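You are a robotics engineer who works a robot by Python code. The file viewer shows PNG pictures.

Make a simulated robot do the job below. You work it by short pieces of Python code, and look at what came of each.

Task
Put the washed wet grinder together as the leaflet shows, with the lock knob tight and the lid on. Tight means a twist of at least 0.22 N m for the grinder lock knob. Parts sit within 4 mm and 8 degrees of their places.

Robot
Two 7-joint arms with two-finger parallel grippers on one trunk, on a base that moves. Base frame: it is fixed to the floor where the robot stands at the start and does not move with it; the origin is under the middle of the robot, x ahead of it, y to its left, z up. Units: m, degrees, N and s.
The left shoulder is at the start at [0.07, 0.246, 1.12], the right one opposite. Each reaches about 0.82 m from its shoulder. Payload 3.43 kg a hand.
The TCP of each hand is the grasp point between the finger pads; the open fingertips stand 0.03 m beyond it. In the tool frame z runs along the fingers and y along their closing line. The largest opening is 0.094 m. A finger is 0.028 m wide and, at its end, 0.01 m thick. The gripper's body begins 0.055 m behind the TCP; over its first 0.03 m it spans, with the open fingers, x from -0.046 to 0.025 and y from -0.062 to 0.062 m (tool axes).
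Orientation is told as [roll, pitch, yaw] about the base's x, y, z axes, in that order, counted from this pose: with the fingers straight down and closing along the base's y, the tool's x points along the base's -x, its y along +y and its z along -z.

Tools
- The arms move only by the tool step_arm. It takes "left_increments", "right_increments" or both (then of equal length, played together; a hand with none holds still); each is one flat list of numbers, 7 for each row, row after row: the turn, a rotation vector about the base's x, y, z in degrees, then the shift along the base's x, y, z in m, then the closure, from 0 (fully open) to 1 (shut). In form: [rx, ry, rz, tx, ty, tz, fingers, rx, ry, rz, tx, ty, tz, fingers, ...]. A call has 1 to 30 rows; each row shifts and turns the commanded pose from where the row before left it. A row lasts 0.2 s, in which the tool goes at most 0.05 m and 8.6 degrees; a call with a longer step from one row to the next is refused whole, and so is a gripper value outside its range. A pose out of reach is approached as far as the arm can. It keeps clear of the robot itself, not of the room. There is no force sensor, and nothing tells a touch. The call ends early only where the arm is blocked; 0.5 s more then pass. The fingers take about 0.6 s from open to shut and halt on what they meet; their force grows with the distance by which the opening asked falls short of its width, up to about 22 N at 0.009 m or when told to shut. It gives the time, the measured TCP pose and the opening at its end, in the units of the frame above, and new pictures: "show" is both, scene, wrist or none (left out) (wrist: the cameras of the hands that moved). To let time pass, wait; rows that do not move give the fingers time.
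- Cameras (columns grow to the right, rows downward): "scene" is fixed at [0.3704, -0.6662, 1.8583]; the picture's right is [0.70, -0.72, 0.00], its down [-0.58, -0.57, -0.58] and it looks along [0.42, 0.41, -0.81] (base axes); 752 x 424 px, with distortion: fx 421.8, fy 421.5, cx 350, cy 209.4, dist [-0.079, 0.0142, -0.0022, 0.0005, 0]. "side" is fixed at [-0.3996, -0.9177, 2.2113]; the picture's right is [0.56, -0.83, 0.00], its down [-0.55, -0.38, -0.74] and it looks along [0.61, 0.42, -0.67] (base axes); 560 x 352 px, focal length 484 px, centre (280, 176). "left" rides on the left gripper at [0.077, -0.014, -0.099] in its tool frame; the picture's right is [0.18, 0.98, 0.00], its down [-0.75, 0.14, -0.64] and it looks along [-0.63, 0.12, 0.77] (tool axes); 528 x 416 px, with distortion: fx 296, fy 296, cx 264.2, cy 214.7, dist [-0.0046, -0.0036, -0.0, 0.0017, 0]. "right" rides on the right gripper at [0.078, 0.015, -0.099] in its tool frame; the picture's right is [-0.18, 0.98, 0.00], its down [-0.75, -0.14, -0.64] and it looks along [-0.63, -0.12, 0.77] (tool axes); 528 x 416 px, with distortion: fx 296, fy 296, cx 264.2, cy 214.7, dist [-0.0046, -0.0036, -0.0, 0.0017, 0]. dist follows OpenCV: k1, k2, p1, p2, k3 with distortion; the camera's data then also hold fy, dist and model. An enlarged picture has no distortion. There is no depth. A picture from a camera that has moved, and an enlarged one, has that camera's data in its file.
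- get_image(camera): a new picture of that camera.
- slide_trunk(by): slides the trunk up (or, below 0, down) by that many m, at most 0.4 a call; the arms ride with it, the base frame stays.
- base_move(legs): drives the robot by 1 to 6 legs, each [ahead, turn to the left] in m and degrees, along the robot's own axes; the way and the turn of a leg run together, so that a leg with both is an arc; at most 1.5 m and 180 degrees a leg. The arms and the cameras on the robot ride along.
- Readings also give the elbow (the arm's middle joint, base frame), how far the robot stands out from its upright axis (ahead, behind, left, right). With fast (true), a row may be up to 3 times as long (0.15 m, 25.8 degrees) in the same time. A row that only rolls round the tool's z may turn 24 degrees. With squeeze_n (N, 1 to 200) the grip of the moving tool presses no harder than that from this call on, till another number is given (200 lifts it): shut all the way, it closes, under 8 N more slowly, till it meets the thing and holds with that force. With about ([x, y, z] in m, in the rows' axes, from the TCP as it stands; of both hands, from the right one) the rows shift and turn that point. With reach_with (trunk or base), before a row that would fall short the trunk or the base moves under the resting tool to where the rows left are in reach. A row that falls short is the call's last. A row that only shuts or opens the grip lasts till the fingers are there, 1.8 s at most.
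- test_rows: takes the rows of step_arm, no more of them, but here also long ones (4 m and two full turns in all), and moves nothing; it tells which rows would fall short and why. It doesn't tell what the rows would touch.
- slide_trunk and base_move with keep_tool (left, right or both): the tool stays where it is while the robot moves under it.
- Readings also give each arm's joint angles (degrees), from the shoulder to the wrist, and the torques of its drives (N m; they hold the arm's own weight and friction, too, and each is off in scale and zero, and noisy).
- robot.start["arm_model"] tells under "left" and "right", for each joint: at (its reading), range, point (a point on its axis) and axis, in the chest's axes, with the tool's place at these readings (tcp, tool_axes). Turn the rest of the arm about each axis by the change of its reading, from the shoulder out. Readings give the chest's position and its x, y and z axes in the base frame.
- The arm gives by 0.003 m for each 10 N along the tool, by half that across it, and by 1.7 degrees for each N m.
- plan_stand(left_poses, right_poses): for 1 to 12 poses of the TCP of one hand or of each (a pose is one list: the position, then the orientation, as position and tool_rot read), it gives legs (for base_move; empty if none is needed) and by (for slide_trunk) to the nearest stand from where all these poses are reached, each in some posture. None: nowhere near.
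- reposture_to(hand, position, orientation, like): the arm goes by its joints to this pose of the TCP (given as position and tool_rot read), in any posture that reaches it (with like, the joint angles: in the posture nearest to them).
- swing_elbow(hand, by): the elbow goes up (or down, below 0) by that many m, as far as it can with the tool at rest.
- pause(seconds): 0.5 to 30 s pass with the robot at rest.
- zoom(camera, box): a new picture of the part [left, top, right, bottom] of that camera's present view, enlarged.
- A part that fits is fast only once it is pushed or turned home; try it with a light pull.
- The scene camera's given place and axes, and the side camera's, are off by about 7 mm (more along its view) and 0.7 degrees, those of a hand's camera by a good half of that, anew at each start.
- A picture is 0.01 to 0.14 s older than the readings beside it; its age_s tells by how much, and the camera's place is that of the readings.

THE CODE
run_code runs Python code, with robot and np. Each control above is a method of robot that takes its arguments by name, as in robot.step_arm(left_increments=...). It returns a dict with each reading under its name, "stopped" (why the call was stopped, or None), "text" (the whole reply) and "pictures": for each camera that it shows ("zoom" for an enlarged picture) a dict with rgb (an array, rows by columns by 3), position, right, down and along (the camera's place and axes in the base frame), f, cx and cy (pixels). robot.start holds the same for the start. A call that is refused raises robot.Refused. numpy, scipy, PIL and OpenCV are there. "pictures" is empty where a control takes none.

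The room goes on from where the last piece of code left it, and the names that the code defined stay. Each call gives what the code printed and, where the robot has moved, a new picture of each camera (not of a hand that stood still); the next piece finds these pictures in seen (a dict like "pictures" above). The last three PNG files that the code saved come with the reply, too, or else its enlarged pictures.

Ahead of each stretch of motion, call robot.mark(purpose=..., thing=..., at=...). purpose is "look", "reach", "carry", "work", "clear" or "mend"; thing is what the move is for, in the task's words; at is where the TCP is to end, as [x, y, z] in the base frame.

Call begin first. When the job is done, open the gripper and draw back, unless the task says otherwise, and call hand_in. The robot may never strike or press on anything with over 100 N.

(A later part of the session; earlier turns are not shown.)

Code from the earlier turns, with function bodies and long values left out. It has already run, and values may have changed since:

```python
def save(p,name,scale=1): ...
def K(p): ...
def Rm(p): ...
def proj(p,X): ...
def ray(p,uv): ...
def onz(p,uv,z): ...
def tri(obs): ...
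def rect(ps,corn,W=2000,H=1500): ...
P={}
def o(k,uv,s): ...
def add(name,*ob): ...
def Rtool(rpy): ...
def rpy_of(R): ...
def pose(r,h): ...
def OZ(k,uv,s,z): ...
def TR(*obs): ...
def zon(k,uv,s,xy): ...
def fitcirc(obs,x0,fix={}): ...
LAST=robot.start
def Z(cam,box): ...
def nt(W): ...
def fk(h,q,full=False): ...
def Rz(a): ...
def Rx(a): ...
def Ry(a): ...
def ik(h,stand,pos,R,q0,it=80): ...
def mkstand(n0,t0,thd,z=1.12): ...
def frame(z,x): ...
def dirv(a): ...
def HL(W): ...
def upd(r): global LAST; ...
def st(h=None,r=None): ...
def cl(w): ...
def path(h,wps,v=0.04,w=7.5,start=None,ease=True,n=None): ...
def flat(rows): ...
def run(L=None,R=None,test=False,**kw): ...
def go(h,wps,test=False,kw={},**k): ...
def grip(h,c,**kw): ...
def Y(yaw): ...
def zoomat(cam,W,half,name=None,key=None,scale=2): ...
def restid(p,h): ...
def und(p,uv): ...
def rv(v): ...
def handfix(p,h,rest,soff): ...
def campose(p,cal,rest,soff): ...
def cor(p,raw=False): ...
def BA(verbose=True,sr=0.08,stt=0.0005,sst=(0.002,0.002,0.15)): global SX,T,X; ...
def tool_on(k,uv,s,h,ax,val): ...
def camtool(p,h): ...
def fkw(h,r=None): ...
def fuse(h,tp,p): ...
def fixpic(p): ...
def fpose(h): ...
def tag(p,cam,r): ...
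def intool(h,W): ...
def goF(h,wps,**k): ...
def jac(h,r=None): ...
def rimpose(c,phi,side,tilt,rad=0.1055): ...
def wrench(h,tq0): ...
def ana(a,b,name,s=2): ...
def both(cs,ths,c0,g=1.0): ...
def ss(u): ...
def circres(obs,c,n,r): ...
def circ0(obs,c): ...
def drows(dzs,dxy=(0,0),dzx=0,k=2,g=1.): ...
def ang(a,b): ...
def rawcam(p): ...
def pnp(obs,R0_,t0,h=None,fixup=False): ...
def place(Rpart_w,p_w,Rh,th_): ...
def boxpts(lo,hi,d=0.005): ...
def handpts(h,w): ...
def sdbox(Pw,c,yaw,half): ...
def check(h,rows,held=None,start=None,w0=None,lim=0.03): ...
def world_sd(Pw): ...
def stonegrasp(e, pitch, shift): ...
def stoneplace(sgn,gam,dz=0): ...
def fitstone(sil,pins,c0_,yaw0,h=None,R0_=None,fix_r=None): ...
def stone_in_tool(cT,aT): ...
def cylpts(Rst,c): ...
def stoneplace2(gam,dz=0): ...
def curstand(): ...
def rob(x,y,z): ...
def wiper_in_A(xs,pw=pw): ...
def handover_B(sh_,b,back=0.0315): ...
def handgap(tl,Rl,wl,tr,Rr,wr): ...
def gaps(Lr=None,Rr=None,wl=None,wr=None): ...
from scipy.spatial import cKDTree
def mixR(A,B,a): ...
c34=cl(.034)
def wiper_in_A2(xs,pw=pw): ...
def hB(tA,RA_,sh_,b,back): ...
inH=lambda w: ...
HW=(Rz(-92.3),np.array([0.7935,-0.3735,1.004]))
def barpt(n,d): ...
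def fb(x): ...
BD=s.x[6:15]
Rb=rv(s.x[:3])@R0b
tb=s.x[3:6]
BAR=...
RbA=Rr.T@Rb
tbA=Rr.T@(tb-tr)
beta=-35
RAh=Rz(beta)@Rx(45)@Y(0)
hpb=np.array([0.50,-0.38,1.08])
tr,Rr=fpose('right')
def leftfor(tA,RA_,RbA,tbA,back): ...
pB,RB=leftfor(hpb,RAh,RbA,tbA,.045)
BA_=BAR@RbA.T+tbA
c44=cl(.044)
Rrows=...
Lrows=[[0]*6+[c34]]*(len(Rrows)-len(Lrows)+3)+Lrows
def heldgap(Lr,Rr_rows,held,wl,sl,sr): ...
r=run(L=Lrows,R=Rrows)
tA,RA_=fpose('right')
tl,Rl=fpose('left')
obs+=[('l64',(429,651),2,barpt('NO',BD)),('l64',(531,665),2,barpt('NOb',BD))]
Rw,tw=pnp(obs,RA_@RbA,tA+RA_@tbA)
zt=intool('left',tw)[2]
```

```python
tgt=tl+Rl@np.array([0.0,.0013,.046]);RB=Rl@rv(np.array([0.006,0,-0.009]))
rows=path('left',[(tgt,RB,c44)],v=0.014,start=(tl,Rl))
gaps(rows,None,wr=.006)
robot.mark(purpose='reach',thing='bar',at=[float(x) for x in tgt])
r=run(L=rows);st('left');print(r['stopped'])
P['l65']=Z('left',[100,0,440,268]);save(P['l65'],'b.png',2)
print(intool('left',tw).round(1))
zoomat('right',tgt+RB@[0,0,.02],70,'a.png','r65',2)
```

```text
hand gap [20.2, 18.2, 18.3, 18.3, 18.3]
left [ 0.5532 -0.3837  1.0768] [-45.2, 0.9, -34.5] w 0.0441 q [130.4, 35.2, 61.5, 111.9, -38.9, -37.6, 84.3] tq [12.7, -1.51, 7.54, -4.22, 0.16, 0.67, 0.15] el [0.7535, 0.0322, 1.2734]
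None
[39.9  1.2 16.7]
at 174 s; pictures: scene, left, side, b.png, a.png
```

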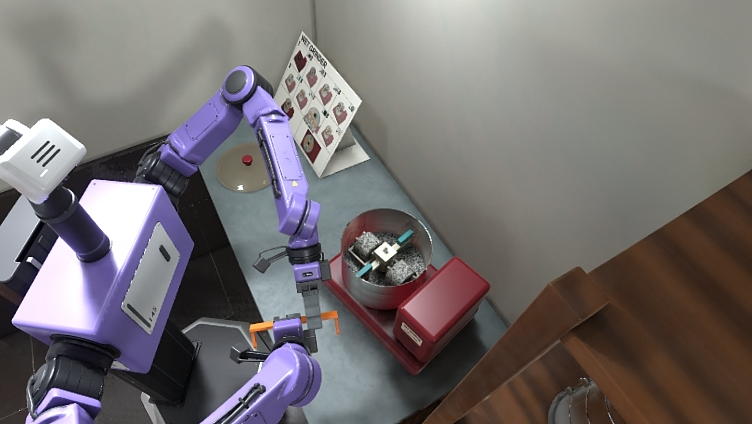

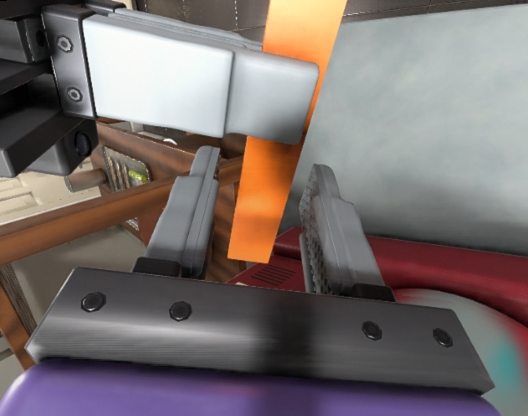

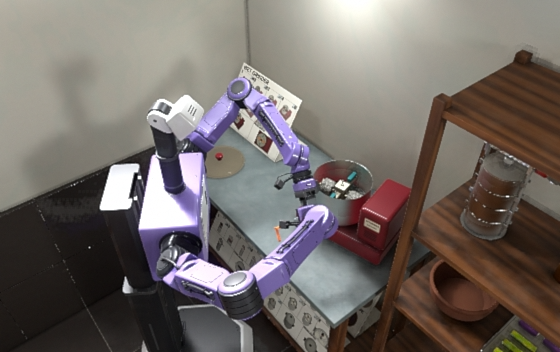

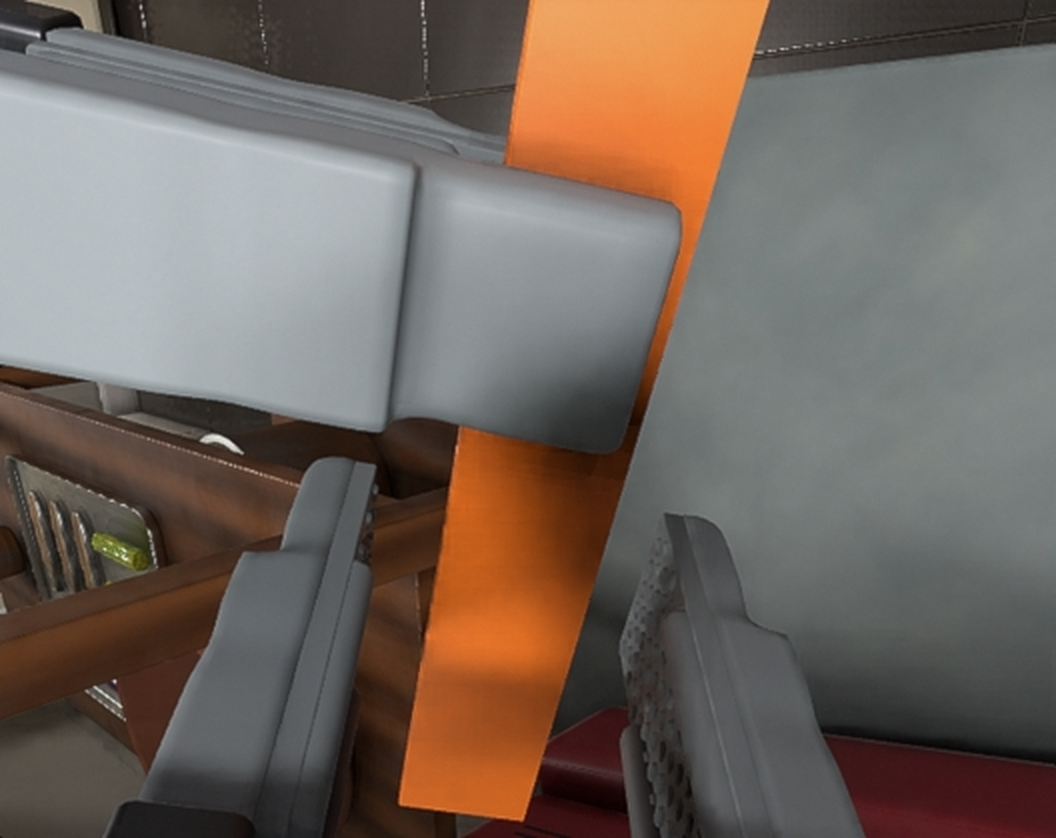

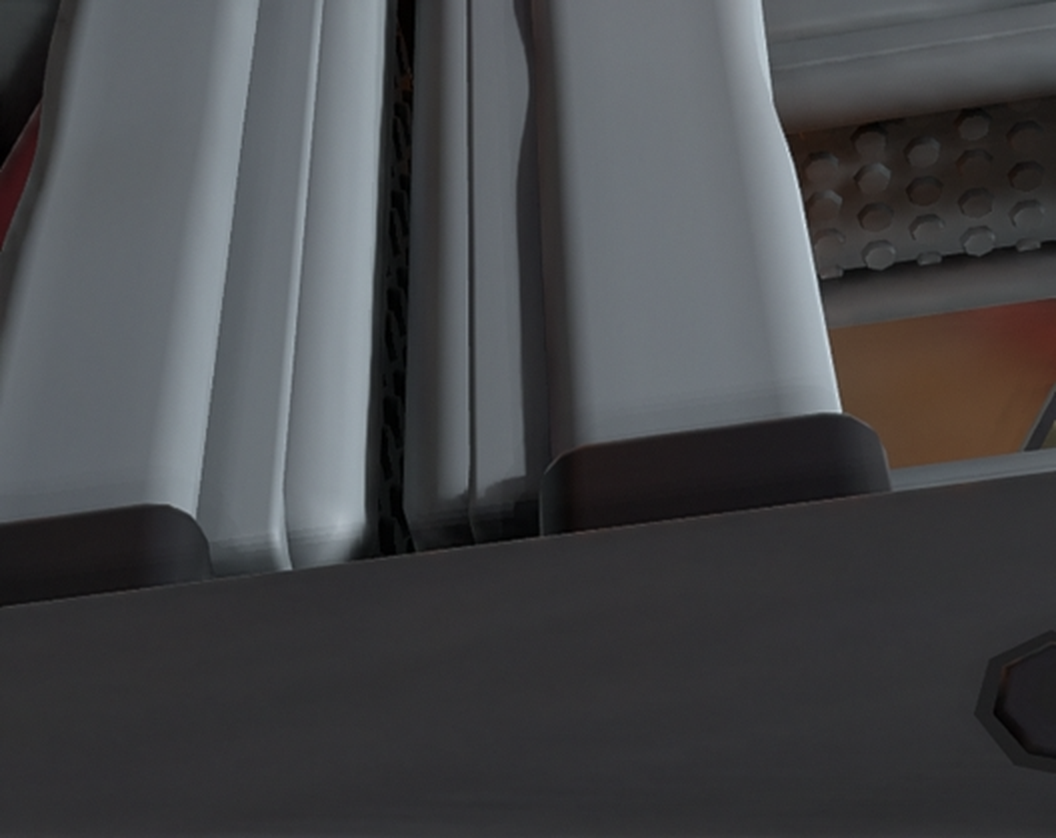

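```python
grip('left',1.0,squeeze_n=14)
P['l66a']=Z('left',[100,0,440,268])
if 0.021<LAST['left_width']<0.026:
    tr,Rr=fpose('right')
    robot.mark(purpose='clear',thing='bar',at=[float(x) for x in tr-0.06*Rr[:,2]])
    grip('right',cl(.024))
P['l66']=Z('left',[100,0,440,268]);save(P['l66'],'b.png',2);ana('l66a','l66','a.png')
zoomat('scene',hpb+[0.01,0.0,-0.03],70,None,'s66',2);ana('s64','s66','c.png')
```

```text
left [ 0.5528 -0.3834  1.0764] [-45.2, 0.9, -34.5] w 0.0231 q [130.4, 35.2, 61.4, 112.0, -38.9, -37.4, 84.2] tq [12.73, -1.18, 8.07, -4.44, 0.31, 0.62, 0.11] el [0.7553, 0.0291, 1.274]
right [ 0.4991 -0.3802  1.0799] [45.0, 0.3, -34.9] w 0.0241 q [130.2, 46.5, 57.9, 108.0, -3.6, -70.1, 40.3] tq [12.68, -1.77, 7.77, -3.54, 0.7, 0.48, -0.06] el [0.0899, -0.4635, 1.2484]
at 176 s; pictures: scene, right, left, side, b.png, a.png, c.png
```

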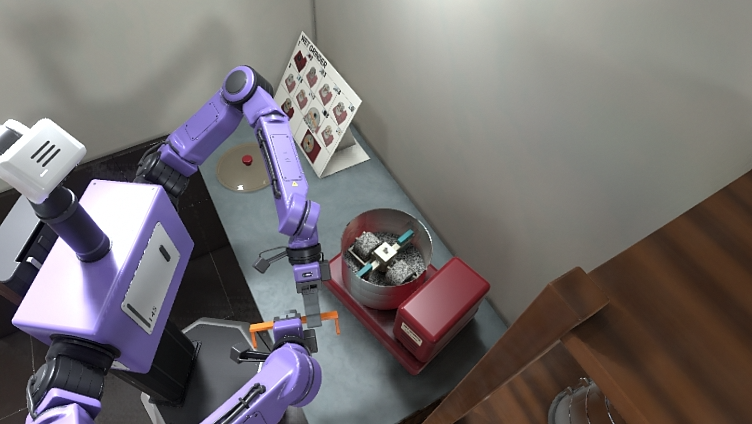

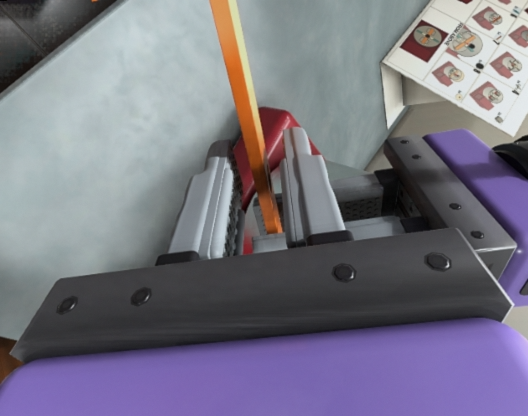

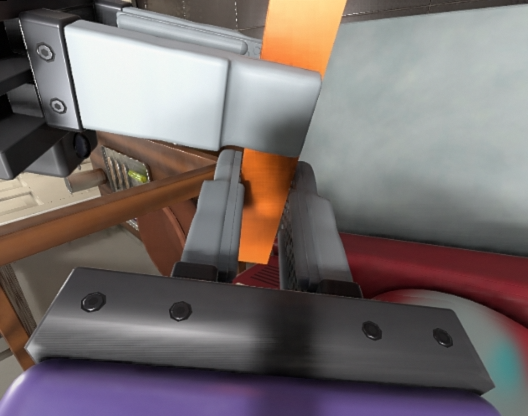

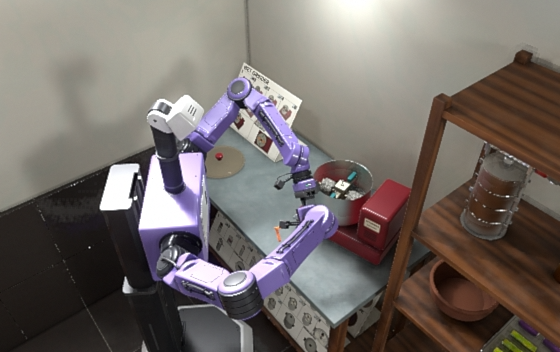

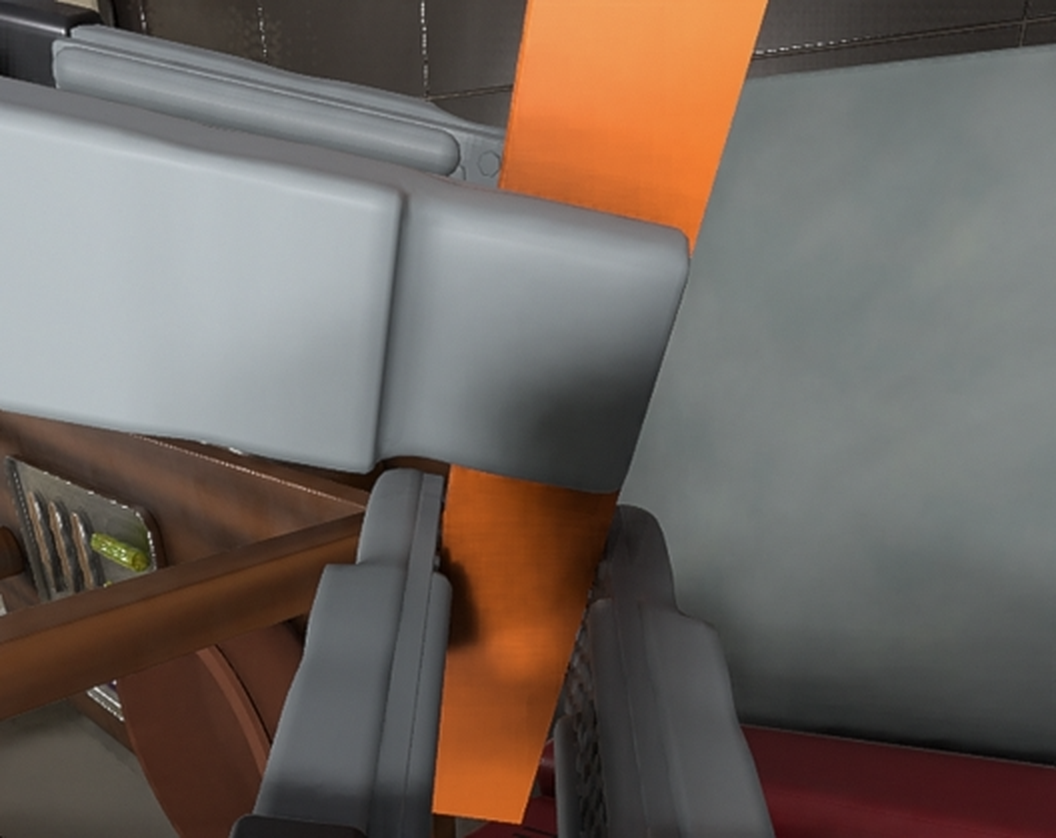

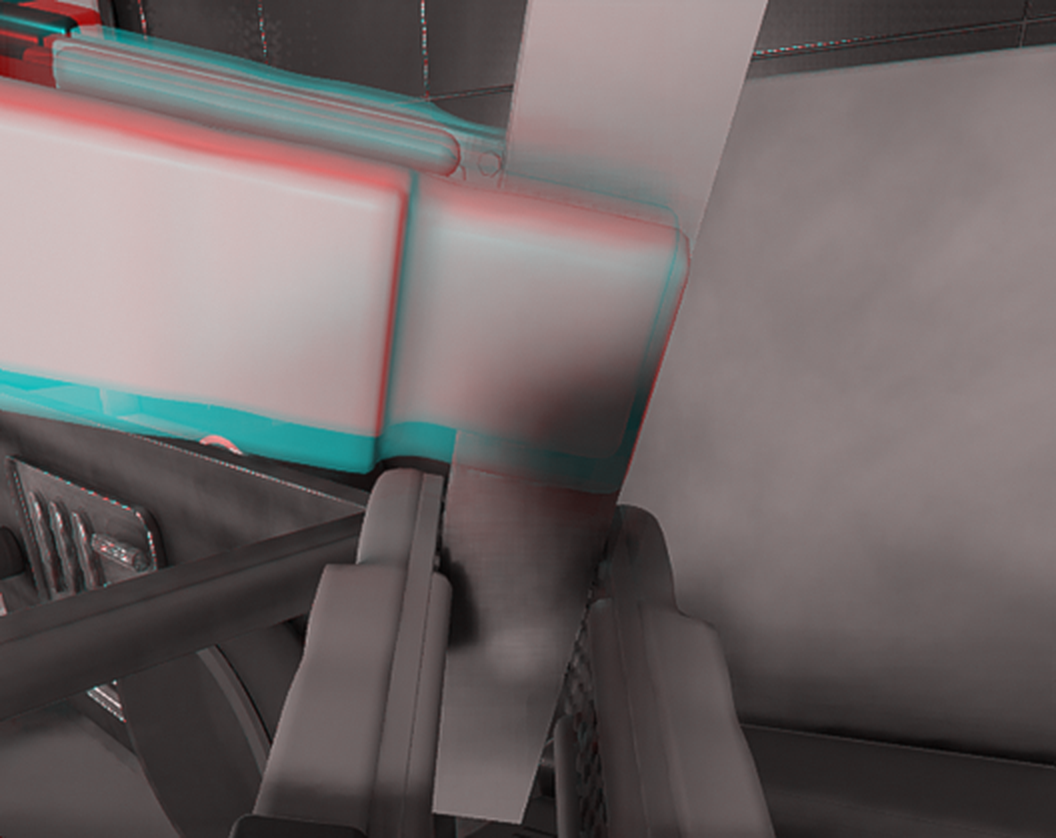

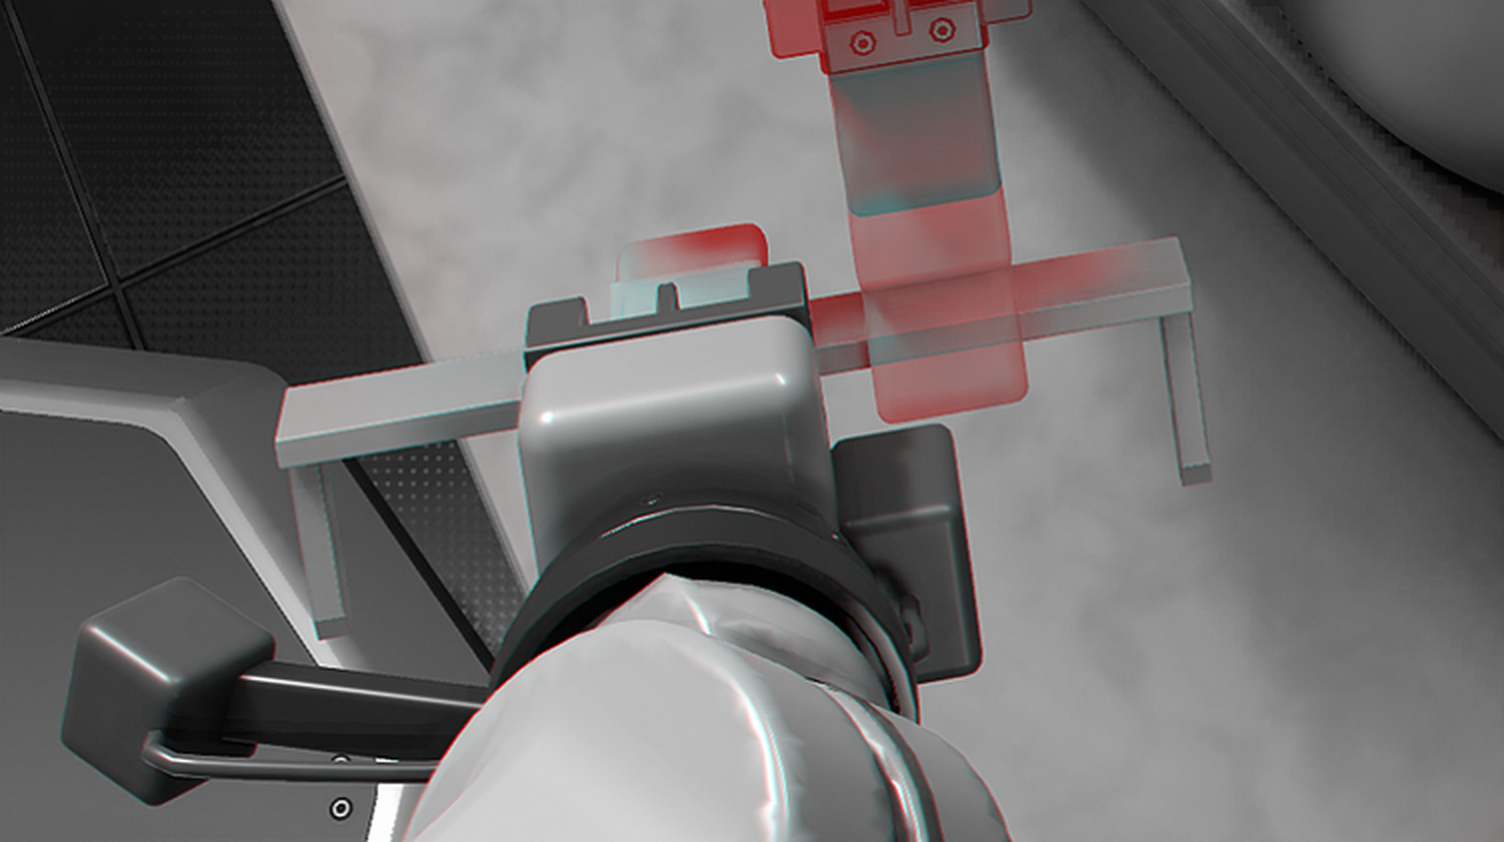

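```python
tl,Rl=fpose('left');tr,Rr=fpose('right')
RbB=Rl.T@Rw;tbB=Rl.T@(tw-tl);tbB[1]=0.0003;print(RbB.round(3),tbB*1000)
BB=BAR@RbB.T+tbB
tr2=tr-0.06*Rr[:,2]
Rrows=path('right',[(tr2,None,None)],v=0.025,start=(tr,Rr))
Rf=Y(-92.3);pf=np.array([0.7935,-0.3735,1.010])-Rf@tbB;print(pf)
Lrows=path('left',[(tl+[0.03,0.012,0.02],mixR(Rl,Rf,.12),None),([0.68,-0.39,1.122],mixR(Rl,Rf,.75),None),([pf[0]-.003,pf[1],1.115],Rf,None),([pf[0],pf[1],1.060],Rf,None)],v=0.03,w=6.5,start=(tl,Rl))
RP=handpts('right',.024)@Rr.T+tr2;T_=cKDTree(RP)
t,R=tl.copy(),Rl.copy();g=[]
for r in [[0]*7]+Lrows:
    t=t+r[3:6];R=rv(np.radians(r[:3]))@R
    g.append((round(T_.query(BB@R.T+t)[0].min()*1000),round(T_.query(handpts('left',.023)@R.T+t)[0].min()*1000)))
print(g)
best=check('left',Lrows,held=BB,start=(tl,Rl),w0=.023)
rt=run(L=[[0]*6+[1]]*len(Rrows)+Lrows,R=Rrows,test=True)
if 'every row' in rt['text'] and min(v[0] for v in best.values())>0.006 and min(min(x) for x in g)>15:
    run(R=Rrows);st('right')
    P['l67a']=Z('left',[100,0,440,268])
    robot.mark(purpose='carry',thing='bar',at=[float(x) for x in pf])
    r=run(L=Lrows);st('left');print(r['stopped'])
    P['l67']=Z('left',[100,0,440,268]);save(P['l67'],'a.png',2)
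    zoomat('scene',[0.7935,-0.3735,1.01],55,'b.png','s67',2)
    zoomat('side',[0.7935,-0.3735,1.01],42,'c.png','d67',2)
```

```text
[[ 1.    -0.002  0.001]
 [ 0.002  1.    -0.008]
 [-0.001  0.008  1.   ]] [38.9852  0.3    15.3409]
[ 0.7916 -0.4124  1.0253]
[(41, 32), (44, 37), (54, 53), (64, 63), (76, 74), (89, 87), (103, 100), (119, 113), (135, 127), (151, 141), (177, 162), (207, 185), (236, 209), (266, 233), (275, 234), (280, 234), (283, 234)]
left clearance mm: {'held-drum': (16.9, 13), 'held-shaft': (10.7, 15), 'held-stones': (9.0, 15), 'shaft': (23.7, 15), 'held-posts': (19.5, 15), 'block': (26.5, 15)}
20 rows: every row is in reach
right [ 0.4747 -0.4153  1.1229] [45.0, 0.4, -35.1] w 0.0241 q [134.5, 49.7, 57.7, 102.9, 2.5, -81.9, 43.3] tq [12.42, -3.01, 7.6, -3.91, 0.79, 0.47, -0.06] el [0.0692, -0.46, 1.2547]
left [ 0.7924 -0.4132  1.0591] [0.2, -0.3, -92.4] w 0.0231 q [113.0, 13.7, 65.8, 47.9, -24.9, -112.1, 25.6] tq [19.58, -0.43, 5.49, -3.32, 0.12, 0.07, 0.1] el [0.7168, -0.088, 1.2225]
None
at 181 s; pictures: scene, right, left, side, a.png, b.png, c.png
```

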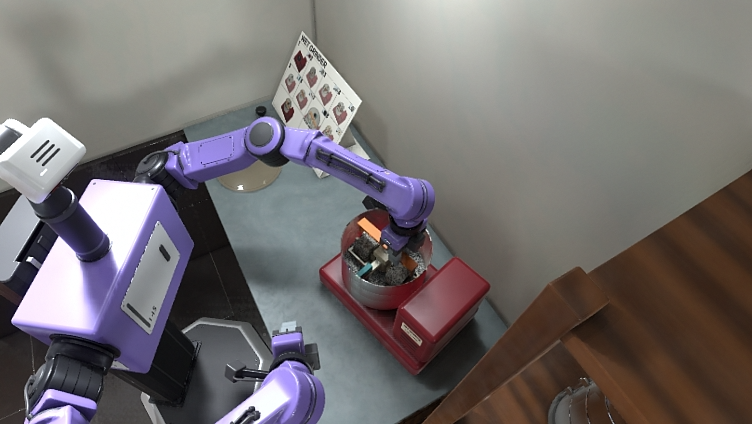

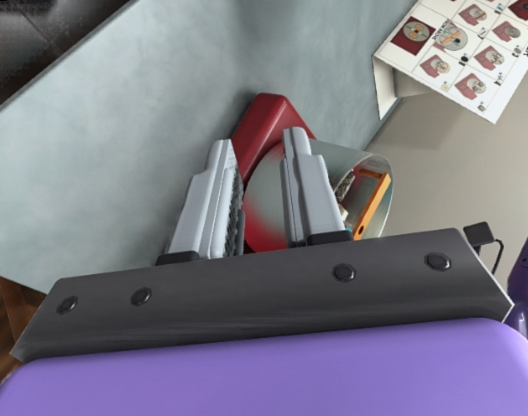

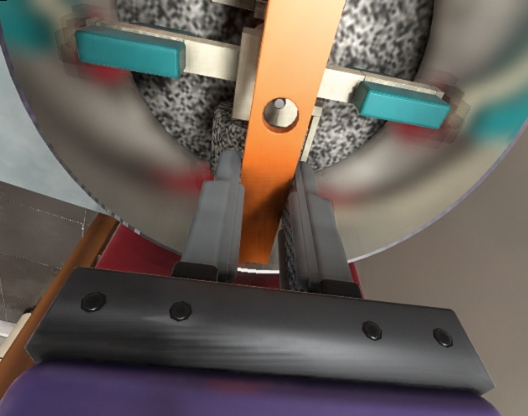

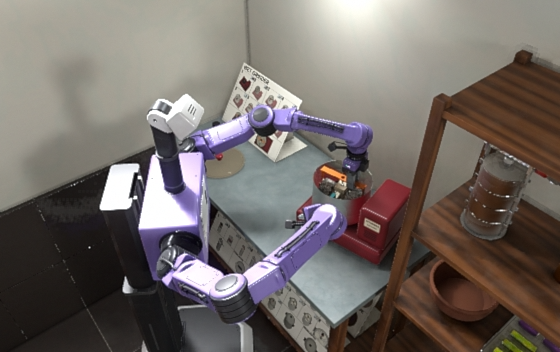

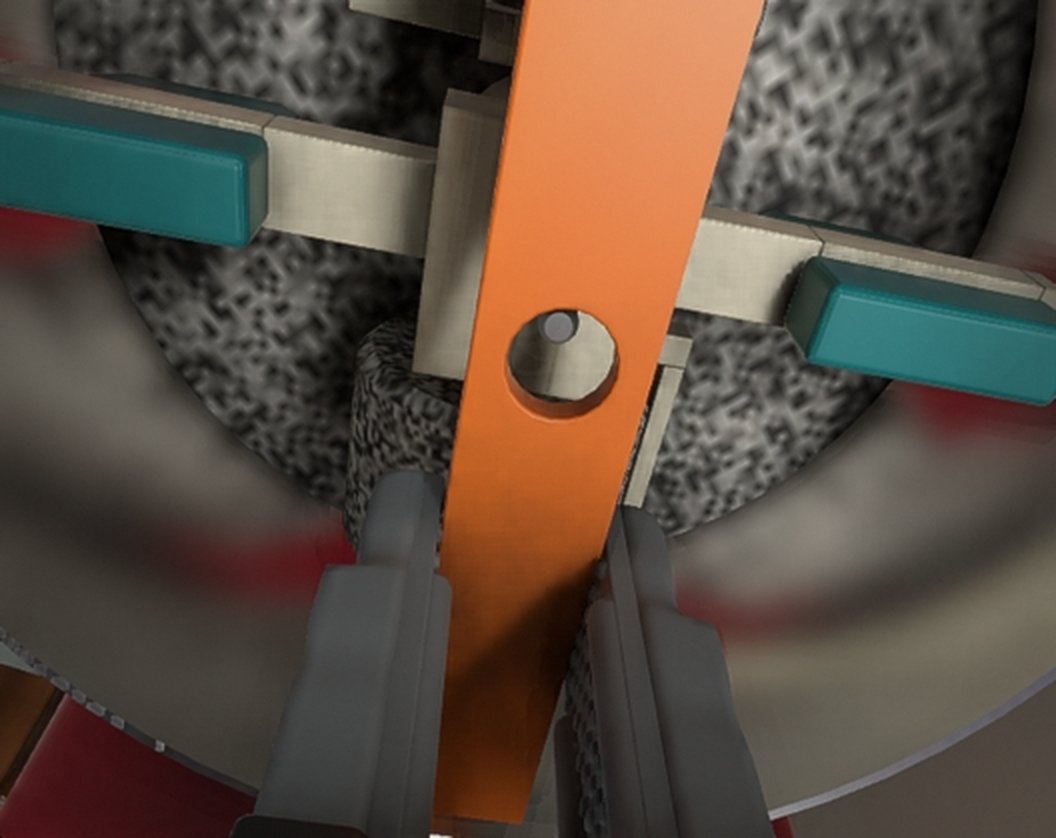

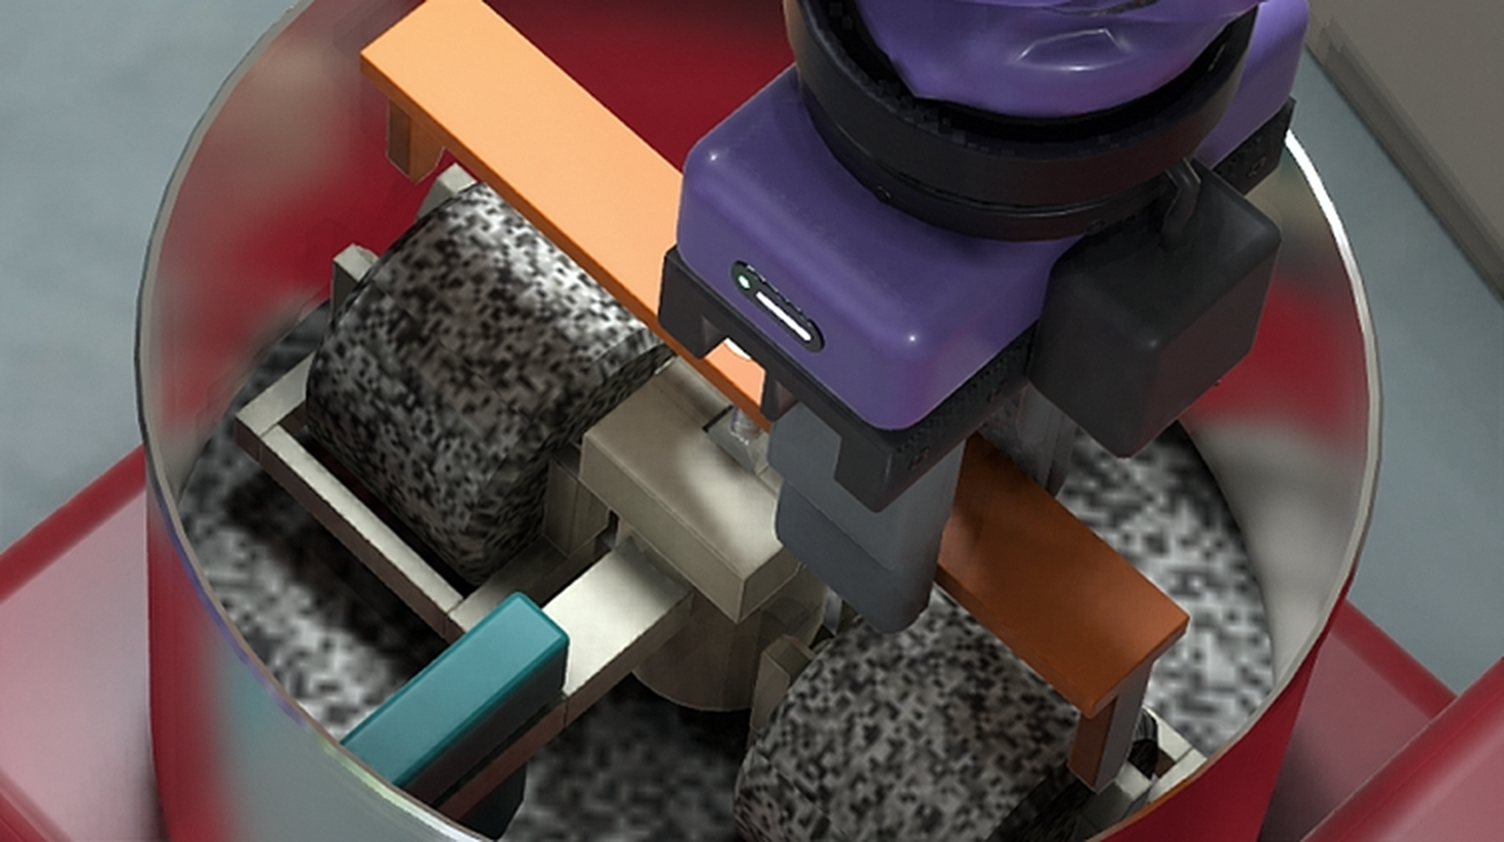

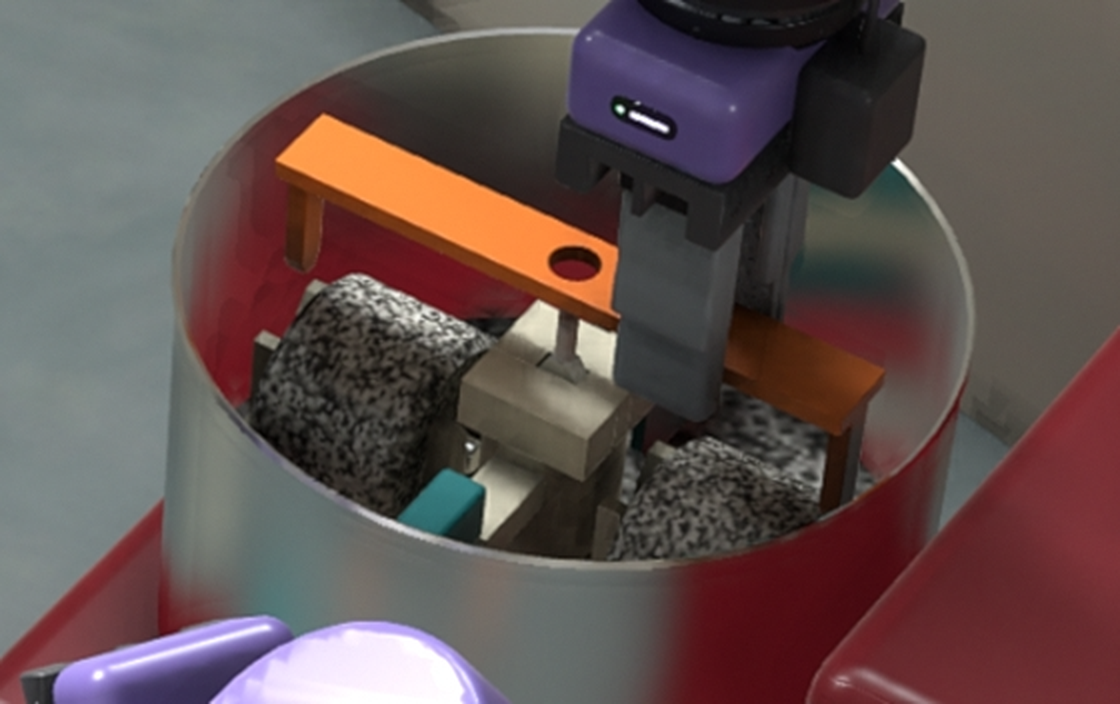

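```python
tl,Rl=fpose('left')
obs=[(k,uv,2,barpt(n,BD)) for k,n,uv in [('s67','SO',(362,52)),('s67','SL',(362,72)),('s67','NO',(1089,703)),('s67','NOb',(1190,618)),('s67','NL',(1087,717)),('s67','NLb',(1187,633)),
('d67','SO',(277,159)),('d67','SOb',(324,114)),('d67','NO',(835,422)),('d67','NOb',(885,371)),('d67','Nh',(575,263)),('l67','Nh',(562.5,363)),('l67','NOb',(521,824))]]
Rw,tw=pnp(obs,Rl@RbB,tl+Rl@tbB)
obh=[('s67',(583,435),2,(-20,-20,0)),('s67',(745,578),2,(20,-20,0)),('s67',(234,414),2,(-88.7,-38.9,-56.9)),('d67',(460,377),2,(-20,-20,0)),('d67',(588,436),2,(20,-20,0)),('d67',(539,300),2,(-20,20,0)),
('l67',(446,89),2,(-20,-20,0)),('l67',(413,371),2,(20,-20,0)),('l67',(272,116),2,(-7.85,-50,-22.3)),('l67',(823,239),2,(-7.85,50,-22.3)),('s67',(566,700),2,(7.85,-50,-22.3))]
Rh,thh=pnp(obh,Rz(-92.3),HW[1])
inH=lambda w:(Rh.T@(w-thh)*1000).round(1)
print('bar axes in holder',(Rh.T@Rw).round(3),'hole',inH(tw),'in tool',intool('left',tw).round(1),(Rl.T@Rw).round(3))
for s_ in(1,-1): print('tip',inH(tw+Rw@[s_*.085,0,.046]),tw+Rw@[s_*.085,0,.046],'fork',thh+Rh@[-s_*.085,0,-.026])
print('thread',tool_on('l67',(557,326),2,'left',2,(tl[2]-1.0285)*1000),'hole',tool_on('l67',(562.5,363),2,'left',2,intool('left',tw)[2]), OZ('l67',(557,326),2,1.0285))
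print('post',inH(OZ('s67',(333,259),2,0.978)),inH(OZ('s67',(355,244),2,0.978)),inH(OZ('s67',(438,178),2,0.978)),inH(OZ('s67',(456,164),2,0.978)))
```

```text
pnp res mm 1.11 rot [-0.19 -1.44 -0.49] t [ 793.5 -373.5 1042.7]
pnp res mm 1.93 rot [ 0.09  0.89 -0.26] t [ 793.4 -373.1 1003.9]
bar axes in holder [[-1.     0.007  0.007]
 [ 0.007  0.999  0.035]
 [-0.007  0.035 -0.999]] hole [ 0.4 -0.5 38.8] in tool [39.1 -0.  16.6] [[ 1.    -0.011 -0.001]
 [ 0.011  1.     0.017]
 [ 0.001 -0.017  1.   ]]
tip [-84.3   1.7  -7.7] [ 0.7988 -0.2889  0.9963] fork [ 0.7968 -0.2881  0.978 ]
tip [85.7  0.6 -6.6] [ 0.7901 -0.4586  0.9972] fork [ 0.7892 -0.4579  0.9778]
thread [39.0247 -0.1974 30.9981] hole [39.2999 -0.0919 16.5916] [ 0.7934 -0.3736  1.0285]
post [-88.2 -16.  -26.2] [-87.8 -10.7 -26.2] [-87.9  11.  -25.8] [-87.9  15.7 -25.7]
at 181 s; pictures: none, as the robot has not moved
```

```python
RbB=Rl.T@Rw;tbB=Rl.T@(tw-tl)
Rdes=frame([-0.004,0,-1],dirv(87.55))
pf,Rf=place(Rdes,[0.7935,-0.3735,1.014],RbB,tbB);print(pf,rpy_of(Rf))
rows=path('left',[(np.r_[pf[:2],tl[2]-.008],Rf,None),(pf,Rf,None)],v=0.007,start=(tl,Rl))
check('left',rows,held=BAR@RbB.T+tbB,start=(tl,Rl),w0=.023)
tq0=np.array(LAST['left_joint torques'])
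r=run(L=rows);st('left');print(r['stopped'],fpose('left')[0],wrench('left',tq0))
P['l68']=Z('left',[100,0,440,268]);ana('l67','l68','a.png')
zoomat('scene',[0.7935,-0.3735,1.01],55,'b.png','s68',2)
zoomat('side',[0.7935,-0.3735,1.01],42,'c.png','d68',2)
```

```text
[ 0.7926 -0.4126  1.0305] [ -1.2086   0.0602 -91.8212]
left clearance mm: {'shaft': (23.7, 5), 'block': (4.9, 4), 'held-drum': (16.3, 1), 'held-shaft': (-2.9, 2), 'held-posts': (-3.2, 3), 'held-stones': (2.9, 1), 'held-block': (3.9, 5), 'stones': (10.1, 5), 'posts': (21.2, 5), 'arms': (24.8, 5), 'held-arms': (27.2, 5)}
left [ 0.7924 -0.4132  1.0307] [-1.2, -0.1, -91.8] w 0.0231 q [111.0, 14.6, 64.6, 49.7, -26.2, -108.2, 24.5] tq [19.29, -1.5, 5.76, -3.79, 0.24, -0.15, 0.09] el [0.7225, -0.0864, 1.2135]
None [ 0.7927 -0.412   1.0306] (array([ 0.1526, -3.0051, -0.7296]), np.float64(-0.16349926321514338))
at 183 s; pictures: scene, left, side, a.png, b.png, c.png
```

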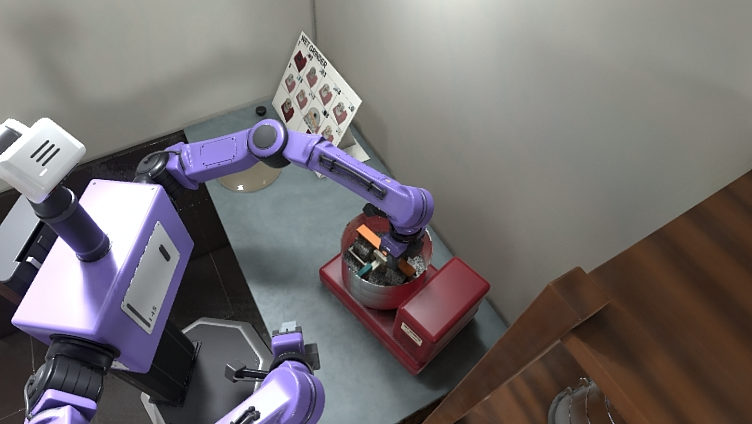

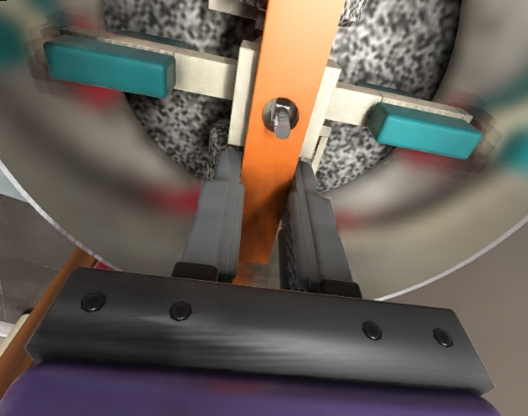

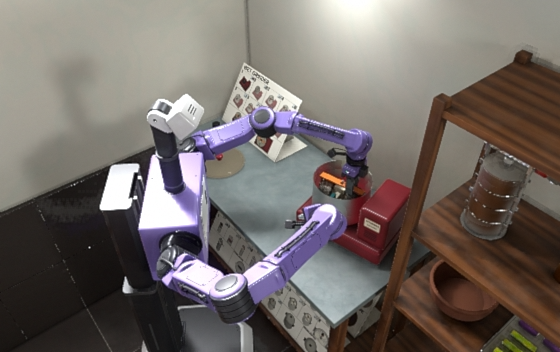

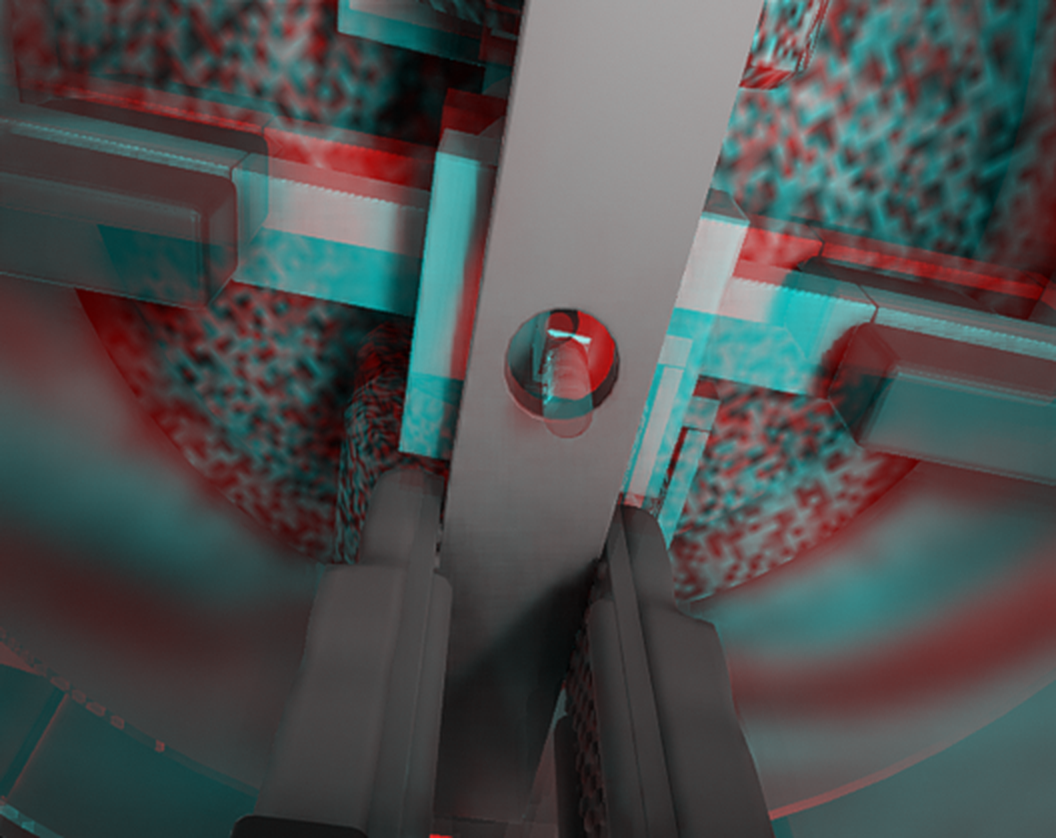

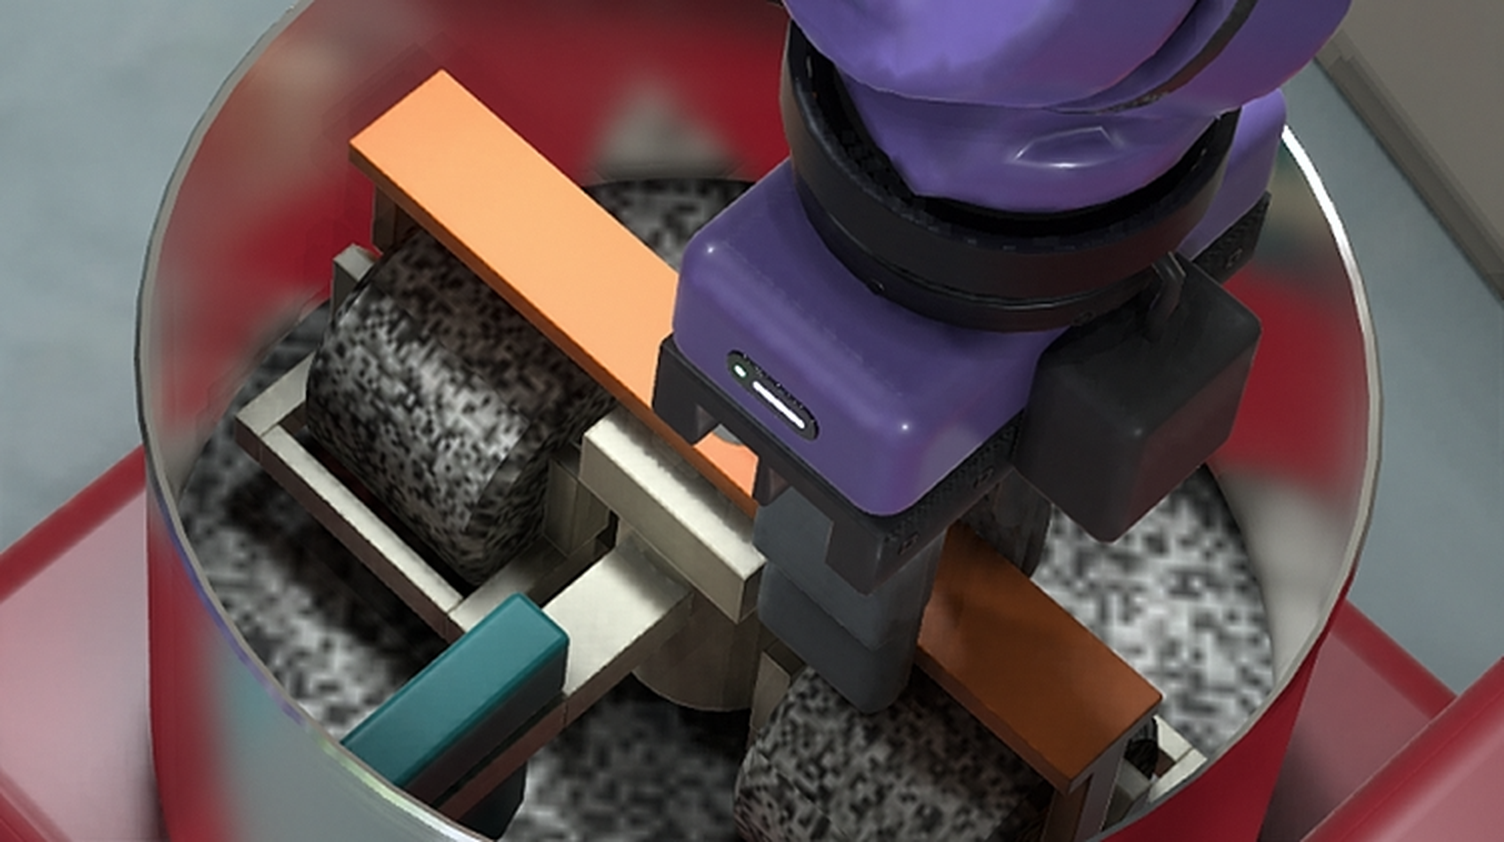

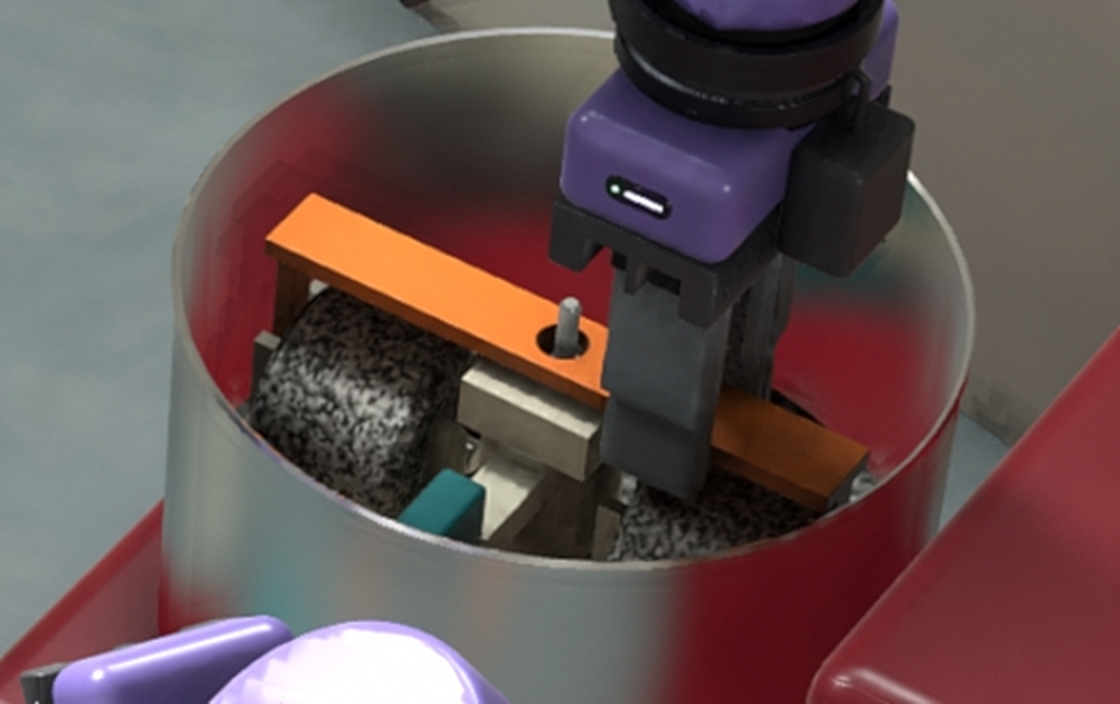

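```python
tl,Rl=fpose('left')
th_=tool_on('l68',(567,415),2,'left',2,(tl[2]-1.0285)*1000);print(th_,tbB*1000)
d=np.clip((th_[:2]-tbB[:2]*1000),-.6,.6)/1000;dxy=(Rl@np.r_[d,0])[:2];print(dxy)
tq0=np.array(LAST['left_joint torques'])
r=run(L=drows([-.002,-.0018,-.001],dxy=dxy));st('left');print(r['stopped'],fpose('left')[0],wrench('left',tq0))
P['l69']=Z('left',[100,0,440,268]);ana('l67','l69','a.png')
zoomat('side',[0.7935,-0.3735,1.01],20,'c.png','d69',2)
zoomat('scene',[0.7935,-0.3735,1.01],55,'b.png','s69',2)
```

```text
[38.6795 -0.0453  2.1499] [39.1391 -0.026  16.5916]
[-0.     -0.0005]
left [ 0.7922 -0.4128  1.0262] [-1.2, 0.0, -91.8] w 0.0231 q [110.6, 14.4, 64.4, 49.5, -26.5, -107.8, 24.2] tq [19.07, -1.34, 5.28, -3.35, 0.21, -0.04, 0.08] el [0.7205, -0.0884, 1.2114]
None [ 0.792  -0.4127  1.0265] (array([-0.3861,  1.3468, -0.442 ]), np.float64(-0.7380209762390931))
at 183 s; pictures: scene, left, side, a.png, c.png, b.png
```

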